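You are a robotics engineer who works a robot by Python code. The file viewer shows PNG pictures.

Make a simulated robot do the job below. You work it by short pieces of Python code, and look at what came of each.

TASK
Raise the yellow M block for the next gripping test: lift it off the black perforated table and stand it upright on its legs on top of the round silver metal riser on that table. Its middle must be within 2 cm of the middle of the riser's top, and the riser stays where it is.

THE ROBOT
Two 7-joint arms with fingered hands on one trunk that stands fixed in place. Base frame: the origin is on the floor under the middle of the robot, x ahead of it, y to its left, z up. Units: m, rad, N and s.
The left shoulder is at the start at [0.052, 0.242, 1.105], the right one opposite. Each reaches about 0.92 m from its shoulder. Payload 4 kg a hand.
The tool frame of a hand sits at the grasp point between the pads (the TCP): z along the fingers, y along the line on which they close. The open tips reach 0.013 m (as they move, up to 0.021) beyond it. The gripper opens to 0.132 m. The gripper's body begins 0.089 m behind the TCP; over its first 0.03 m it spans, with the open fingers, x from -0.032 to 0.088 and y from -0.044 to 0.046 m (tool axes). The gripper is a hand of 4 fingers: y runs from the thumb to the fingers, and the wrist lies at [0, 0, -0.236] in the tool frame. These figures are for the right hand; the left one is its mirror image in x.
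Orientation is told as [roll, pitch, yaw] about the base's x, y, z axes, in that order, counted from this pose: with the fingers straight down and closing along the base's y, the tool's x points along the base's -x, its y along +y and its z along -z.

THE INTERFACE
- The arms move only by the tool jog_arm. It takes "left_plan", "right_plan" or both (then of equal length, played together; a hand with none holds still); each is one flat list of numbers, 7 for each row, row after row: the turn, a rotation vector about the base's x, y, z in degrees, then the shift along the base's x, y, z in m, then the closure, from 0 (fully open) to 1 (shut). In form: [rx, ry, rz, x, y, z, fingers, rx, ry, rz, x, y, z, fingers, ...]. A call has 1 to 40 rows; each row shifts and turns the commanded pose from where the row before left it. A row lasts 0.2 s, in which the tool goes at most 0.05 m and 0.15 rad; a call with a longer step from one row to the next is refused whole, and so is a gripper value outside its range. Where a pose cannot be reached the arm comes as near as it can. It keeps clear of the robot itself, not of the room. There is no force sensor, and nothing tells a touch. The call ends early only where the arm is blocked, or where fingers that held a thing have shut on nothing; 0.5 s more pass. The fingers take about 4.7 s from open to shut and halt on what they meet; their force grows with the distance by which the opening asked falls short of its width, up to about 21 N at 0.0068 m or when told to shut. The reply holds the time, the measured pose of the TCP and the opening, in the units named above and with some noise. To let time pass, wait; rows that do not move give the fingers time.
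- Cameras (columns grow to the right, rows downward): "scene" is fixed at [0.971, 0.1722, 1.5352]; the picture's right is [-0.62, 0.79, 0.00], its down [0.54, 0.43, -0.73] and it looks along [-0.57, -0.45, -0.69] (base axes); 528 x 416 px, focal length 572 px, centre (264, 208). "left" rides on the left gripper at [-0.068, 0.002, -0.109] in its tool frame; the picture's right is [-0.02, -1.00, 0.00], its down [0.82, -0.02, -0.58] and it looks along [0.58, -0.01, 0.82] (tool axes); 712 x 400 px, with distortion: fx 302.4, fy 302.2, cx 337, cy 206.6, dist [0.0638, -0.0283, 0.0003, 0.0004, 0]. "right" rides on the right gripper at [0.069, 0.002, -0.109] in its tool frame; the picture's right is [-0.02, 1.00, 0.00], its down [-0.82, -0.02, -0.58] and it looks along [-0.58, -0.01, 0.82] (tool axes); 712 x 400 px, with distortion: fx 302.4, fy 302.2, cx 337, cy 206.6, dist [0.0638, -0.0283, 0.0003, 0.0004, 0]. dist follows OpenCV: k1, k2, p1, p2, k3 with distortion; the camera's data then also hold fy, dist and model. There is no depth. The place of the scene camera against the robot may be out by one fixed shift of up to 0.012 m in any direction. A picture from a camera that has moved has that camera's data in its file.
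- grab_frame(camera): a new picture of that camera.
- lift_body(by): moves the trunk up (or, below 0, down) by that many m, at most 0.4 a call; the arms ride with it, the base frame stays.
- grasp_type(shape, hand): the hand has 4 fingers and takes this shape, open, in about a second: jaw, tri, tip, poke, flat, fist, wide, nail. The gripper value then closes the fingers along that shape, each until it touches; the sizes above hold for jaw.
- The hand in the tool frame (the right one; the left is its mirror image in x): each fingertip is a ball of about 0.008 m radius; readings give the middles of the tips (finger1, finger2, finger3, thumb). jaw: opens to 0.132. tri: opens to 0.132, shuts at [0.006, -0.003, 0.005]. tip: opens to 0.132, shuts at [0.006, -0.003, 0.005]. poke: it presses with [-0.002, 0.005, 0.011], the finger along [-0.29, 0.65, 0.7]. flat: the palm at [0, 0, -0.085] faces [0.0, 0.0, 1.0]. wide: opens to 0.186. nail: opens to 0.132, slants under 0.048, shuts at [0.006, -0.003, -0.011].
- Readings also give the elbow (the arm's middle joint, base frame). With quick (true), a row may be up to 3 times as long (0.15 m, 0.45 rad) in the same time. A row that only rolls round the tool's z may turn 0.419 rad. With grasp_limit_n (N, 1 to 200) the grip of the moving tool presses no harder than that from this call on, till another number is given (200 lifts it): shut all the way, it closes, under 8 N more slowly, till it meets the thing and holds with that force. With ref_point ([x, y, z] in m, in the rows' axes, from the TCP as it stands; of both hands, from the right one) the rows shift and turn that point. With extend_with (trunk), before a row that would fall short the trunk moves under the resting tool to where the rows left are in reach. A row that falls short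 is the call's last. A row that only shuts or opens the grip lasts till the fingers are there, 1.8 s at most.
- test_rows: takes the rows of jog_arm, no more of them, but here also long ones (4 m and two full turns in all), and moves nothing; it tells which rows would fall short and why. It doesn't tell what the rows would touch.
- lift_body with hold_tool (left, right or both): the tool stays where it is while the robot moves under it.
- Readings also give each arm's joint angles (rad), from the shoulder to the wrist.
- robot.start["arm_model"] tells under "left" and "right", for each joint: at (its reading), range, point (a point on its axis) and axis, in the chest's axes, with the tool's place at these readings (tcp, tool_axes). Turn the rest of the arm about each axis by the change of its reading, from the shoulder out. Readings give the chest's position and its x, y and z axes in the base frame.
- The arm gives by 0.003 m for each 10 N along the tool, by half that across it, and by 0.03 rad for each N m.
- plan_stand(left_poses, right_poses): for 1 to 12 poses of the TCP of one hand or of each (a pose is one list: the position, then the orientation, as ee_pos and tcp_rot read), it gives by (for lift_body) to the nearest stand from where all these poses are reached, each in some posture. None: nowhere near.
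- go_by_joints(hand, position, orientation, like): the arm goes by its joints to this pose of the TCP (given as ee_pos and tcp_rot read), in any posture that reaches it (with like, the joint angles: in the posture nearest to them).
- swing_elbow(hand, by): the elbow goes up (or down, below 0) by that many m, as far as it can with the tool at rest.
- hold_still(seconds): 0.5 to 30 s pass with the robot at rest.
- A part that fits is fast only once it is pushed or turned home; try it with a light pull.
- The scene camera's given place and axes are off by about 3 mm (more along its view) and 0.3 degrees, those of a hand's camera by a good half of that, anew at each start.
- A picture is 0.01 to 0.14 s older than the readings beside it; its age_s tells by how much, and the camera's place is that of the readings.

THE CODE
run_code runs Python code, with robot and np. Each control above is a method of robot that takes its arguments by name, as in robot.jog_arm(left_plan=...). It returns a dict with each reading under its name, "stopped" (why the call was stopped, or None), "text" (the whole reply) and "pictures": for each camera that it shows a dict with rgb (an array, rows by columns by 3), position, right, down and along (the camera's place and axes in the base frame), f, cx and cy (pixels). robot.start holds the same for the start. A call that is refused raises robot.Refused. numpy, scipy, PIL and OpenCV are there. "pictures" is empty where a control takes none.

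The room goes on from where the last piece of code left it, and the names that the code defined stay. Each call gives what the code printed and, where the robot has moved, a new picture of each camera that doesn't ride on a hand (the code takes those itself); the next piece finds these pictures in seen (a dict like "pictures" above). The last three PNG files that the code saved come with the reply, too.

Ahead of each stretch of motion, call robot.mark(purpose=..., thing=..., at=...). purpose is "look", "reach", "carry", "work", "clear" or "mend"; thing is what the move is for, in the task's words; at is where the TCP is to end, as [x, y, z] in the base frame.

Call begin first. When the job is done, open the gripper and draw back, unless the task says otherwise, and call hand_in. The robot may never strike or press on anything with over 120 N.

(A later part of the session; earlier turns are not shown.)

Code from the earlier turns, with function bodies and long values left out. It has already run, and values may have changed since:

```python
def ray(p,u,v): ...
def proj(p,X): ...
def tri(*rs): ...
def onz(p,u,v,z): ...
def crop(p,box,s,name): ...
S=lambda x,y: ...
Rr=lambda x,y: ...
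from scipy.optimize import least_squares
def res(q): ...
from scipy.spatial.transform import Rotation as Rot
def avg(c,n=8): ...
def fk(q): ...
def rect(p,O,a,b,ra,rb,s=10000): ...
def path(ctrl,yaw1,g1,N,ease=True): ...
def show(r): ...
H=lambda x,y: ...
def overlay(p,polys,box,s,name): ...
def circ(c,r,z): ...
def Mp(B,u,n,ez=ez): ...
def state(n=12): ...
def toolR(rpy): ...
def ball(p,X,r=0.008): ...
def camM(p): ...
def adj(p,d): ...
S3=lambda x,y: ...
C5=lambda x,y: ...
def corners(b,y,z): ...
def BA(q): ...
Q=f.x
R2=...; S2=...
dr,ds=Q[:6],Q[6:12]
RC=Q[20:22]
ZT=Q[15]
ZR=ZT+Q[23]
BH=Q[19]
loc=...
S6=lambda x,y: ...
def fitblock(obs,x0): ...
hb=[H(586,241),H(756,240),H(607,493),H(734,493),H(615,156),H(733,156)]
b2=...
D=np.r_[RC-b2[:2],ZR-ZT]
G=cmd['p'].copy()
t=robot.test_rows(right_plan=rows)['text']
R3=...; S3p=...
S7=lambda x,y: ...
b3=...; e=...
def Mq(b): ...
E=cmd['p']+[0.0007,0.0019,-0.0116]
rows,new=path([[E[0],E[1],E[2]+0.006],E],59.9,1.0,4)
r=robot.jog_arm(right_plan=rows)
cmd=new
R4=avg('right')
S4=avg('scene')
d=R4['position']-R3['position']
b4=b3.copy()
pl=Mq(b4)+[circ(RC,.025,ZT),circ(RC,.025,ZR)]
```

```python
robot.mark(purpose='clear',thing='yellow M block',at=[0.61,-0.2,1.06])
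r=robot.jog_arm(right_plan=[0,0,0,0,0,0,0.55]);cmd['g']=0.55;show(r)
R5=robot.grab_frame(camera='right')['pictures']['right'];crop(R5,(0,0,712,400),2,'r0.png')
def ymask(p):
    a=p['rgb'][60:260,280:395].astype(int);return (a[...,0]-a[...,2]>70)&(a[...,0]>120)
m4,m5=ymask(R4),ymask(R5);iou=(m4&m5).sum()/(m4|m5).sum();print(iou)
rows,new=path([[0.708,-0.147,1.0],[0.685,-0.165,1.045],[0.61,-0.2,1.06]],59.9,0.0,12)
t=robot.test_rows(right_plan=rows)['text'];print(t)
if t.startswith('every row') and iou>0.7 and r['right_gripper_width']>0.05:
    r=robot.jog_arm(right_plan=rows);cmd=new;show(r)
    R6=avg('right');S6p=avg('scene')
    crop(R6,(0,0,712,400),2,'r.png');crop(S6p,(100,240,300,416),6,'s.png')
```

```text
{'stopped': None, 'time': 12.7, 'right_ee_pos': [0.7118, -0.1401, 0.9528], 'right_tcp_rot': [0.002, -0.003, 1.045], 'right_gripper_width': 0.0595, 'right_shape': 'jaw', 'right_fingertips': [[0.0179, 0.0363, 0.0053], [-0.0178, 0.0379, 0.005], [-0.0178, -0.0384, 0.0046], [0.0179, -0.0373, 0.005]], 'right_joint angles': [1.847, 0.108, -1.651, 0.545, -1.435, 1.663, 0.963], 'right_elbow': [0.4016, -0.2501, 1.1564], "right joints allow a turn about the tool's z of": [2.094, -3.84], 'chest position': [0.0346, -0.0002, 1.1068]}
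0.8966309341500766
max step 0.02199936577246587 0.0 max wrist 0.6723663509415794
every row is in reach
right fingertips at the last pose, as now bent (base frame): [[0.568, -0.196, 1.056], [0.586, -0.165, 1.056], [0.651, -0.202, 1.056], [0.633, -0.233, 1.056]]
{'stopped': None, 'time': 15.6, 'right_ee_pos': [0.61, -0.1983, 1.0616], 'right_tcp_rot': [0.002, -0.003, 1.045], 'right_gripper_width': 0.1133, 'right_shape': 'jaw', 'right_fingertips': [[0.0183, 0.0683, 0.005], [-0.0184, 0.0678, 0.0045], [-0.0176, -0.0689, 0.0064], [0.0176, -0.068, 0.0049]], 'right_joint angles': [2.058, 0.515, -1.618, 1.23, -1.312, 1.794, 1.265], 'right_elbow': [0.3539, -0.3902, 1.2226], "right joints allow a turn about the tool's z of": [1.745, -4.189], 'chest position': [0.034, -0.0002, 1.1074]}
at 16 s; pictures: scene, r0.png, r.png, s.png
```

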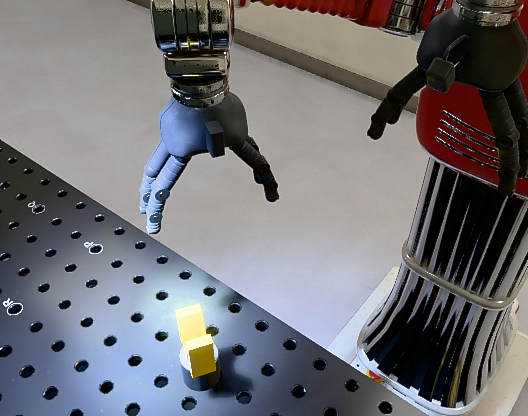

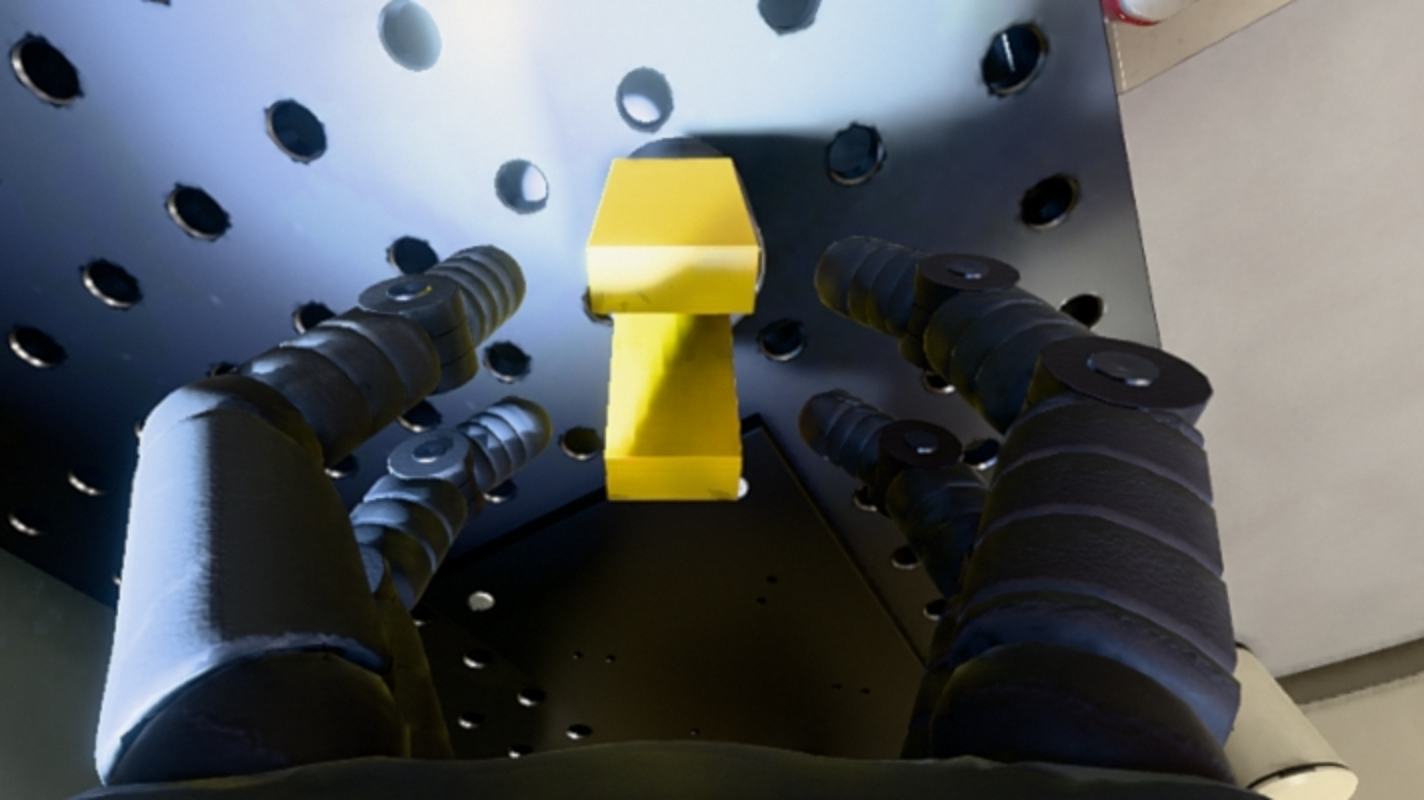

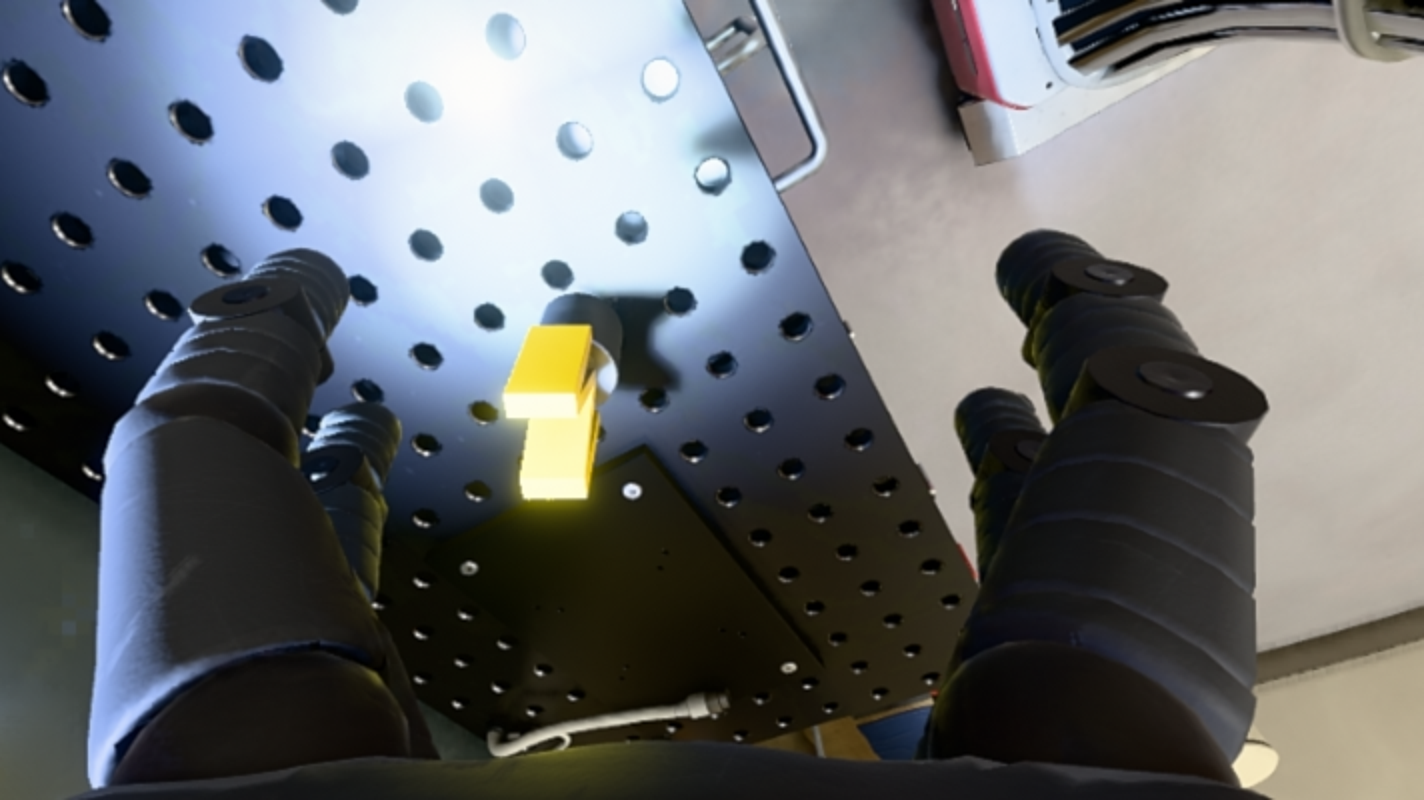

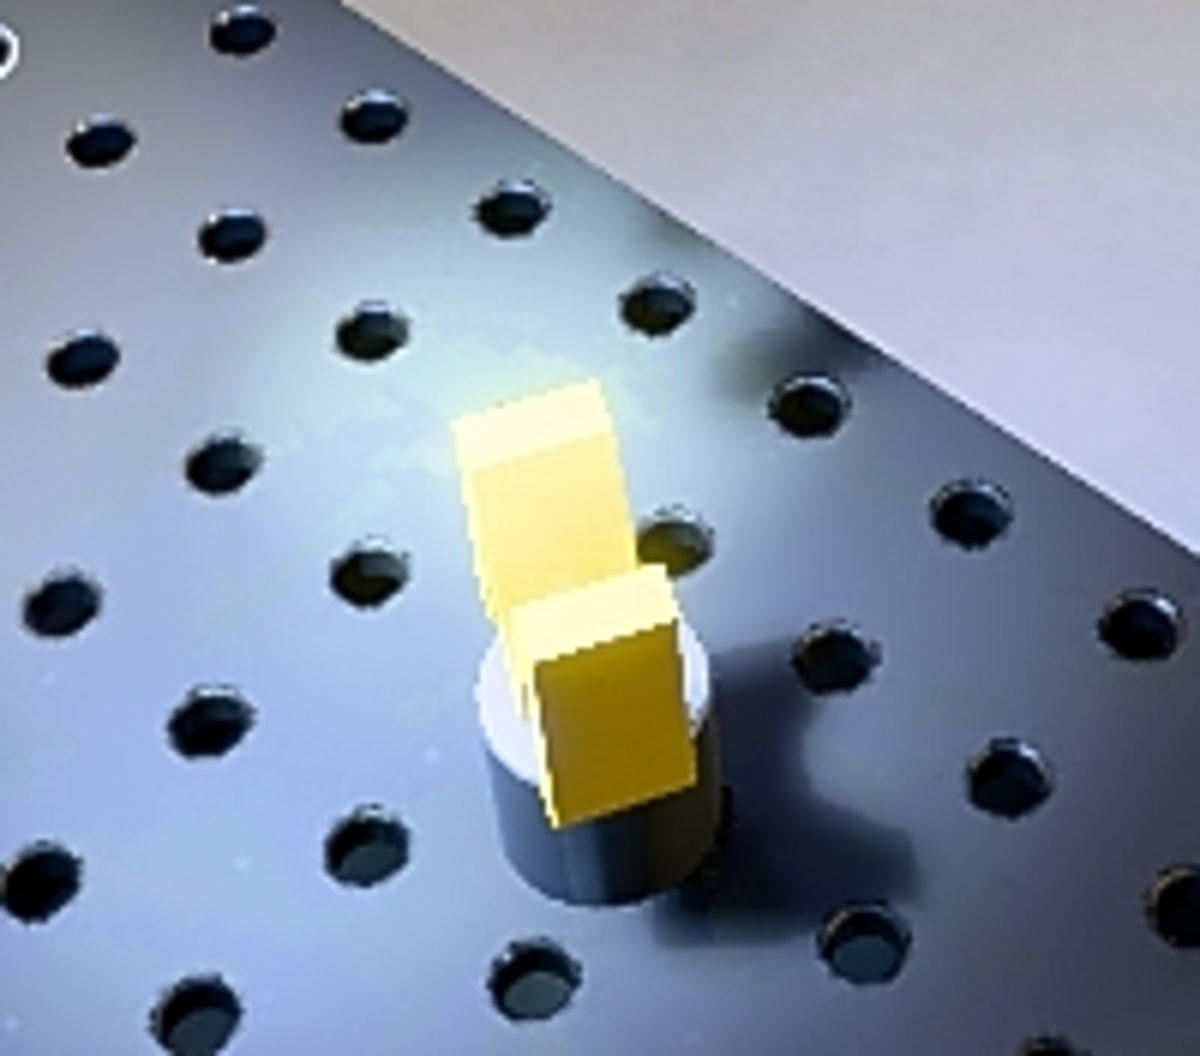

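```python
b6,e=fitblock([(adj(R6,dr),[0,1,2,3,4,5],[H(503,394),H(579,393),H(523,497),H(587,498),H(531,325),H(591,325)]),(adj(S6p,ds),[0,1,2,3,6,7],[S7(451,422),S7(597,378),S7(530,664),S7(680,618),S7(556,828),S7(696,782)])],b4)
print(b6,e,'offset',np.linalg.norm(b6[:2]-RC),'riser top',ZR,'tilt deg',np.degrees(np.hypot(*b6[3:5])))
Sf=avg('scene',3)
overlay(adj(Sf,ds),Mq(b6)+[circ(RC,.025,ZT),circ(RC,.025,ZR)],(150,290,250,410),7,'s.png')
```

```text
[ 0.7123 -0.1409  0.8992 -0.0024  0.0035  1.0108] 1.527060765031706 offset 0.0011698674818257267 riser top 0.8987627090648267 tilt deg 0.24445612184342888
at 16 s; pictures: s.png
```

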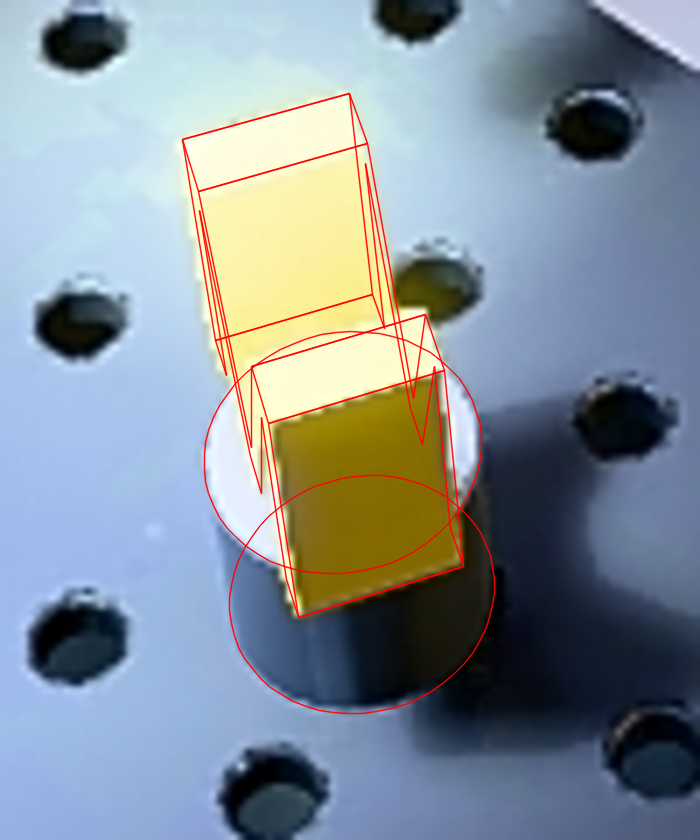

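Request:
hand_in()

```text
Handed in.
```

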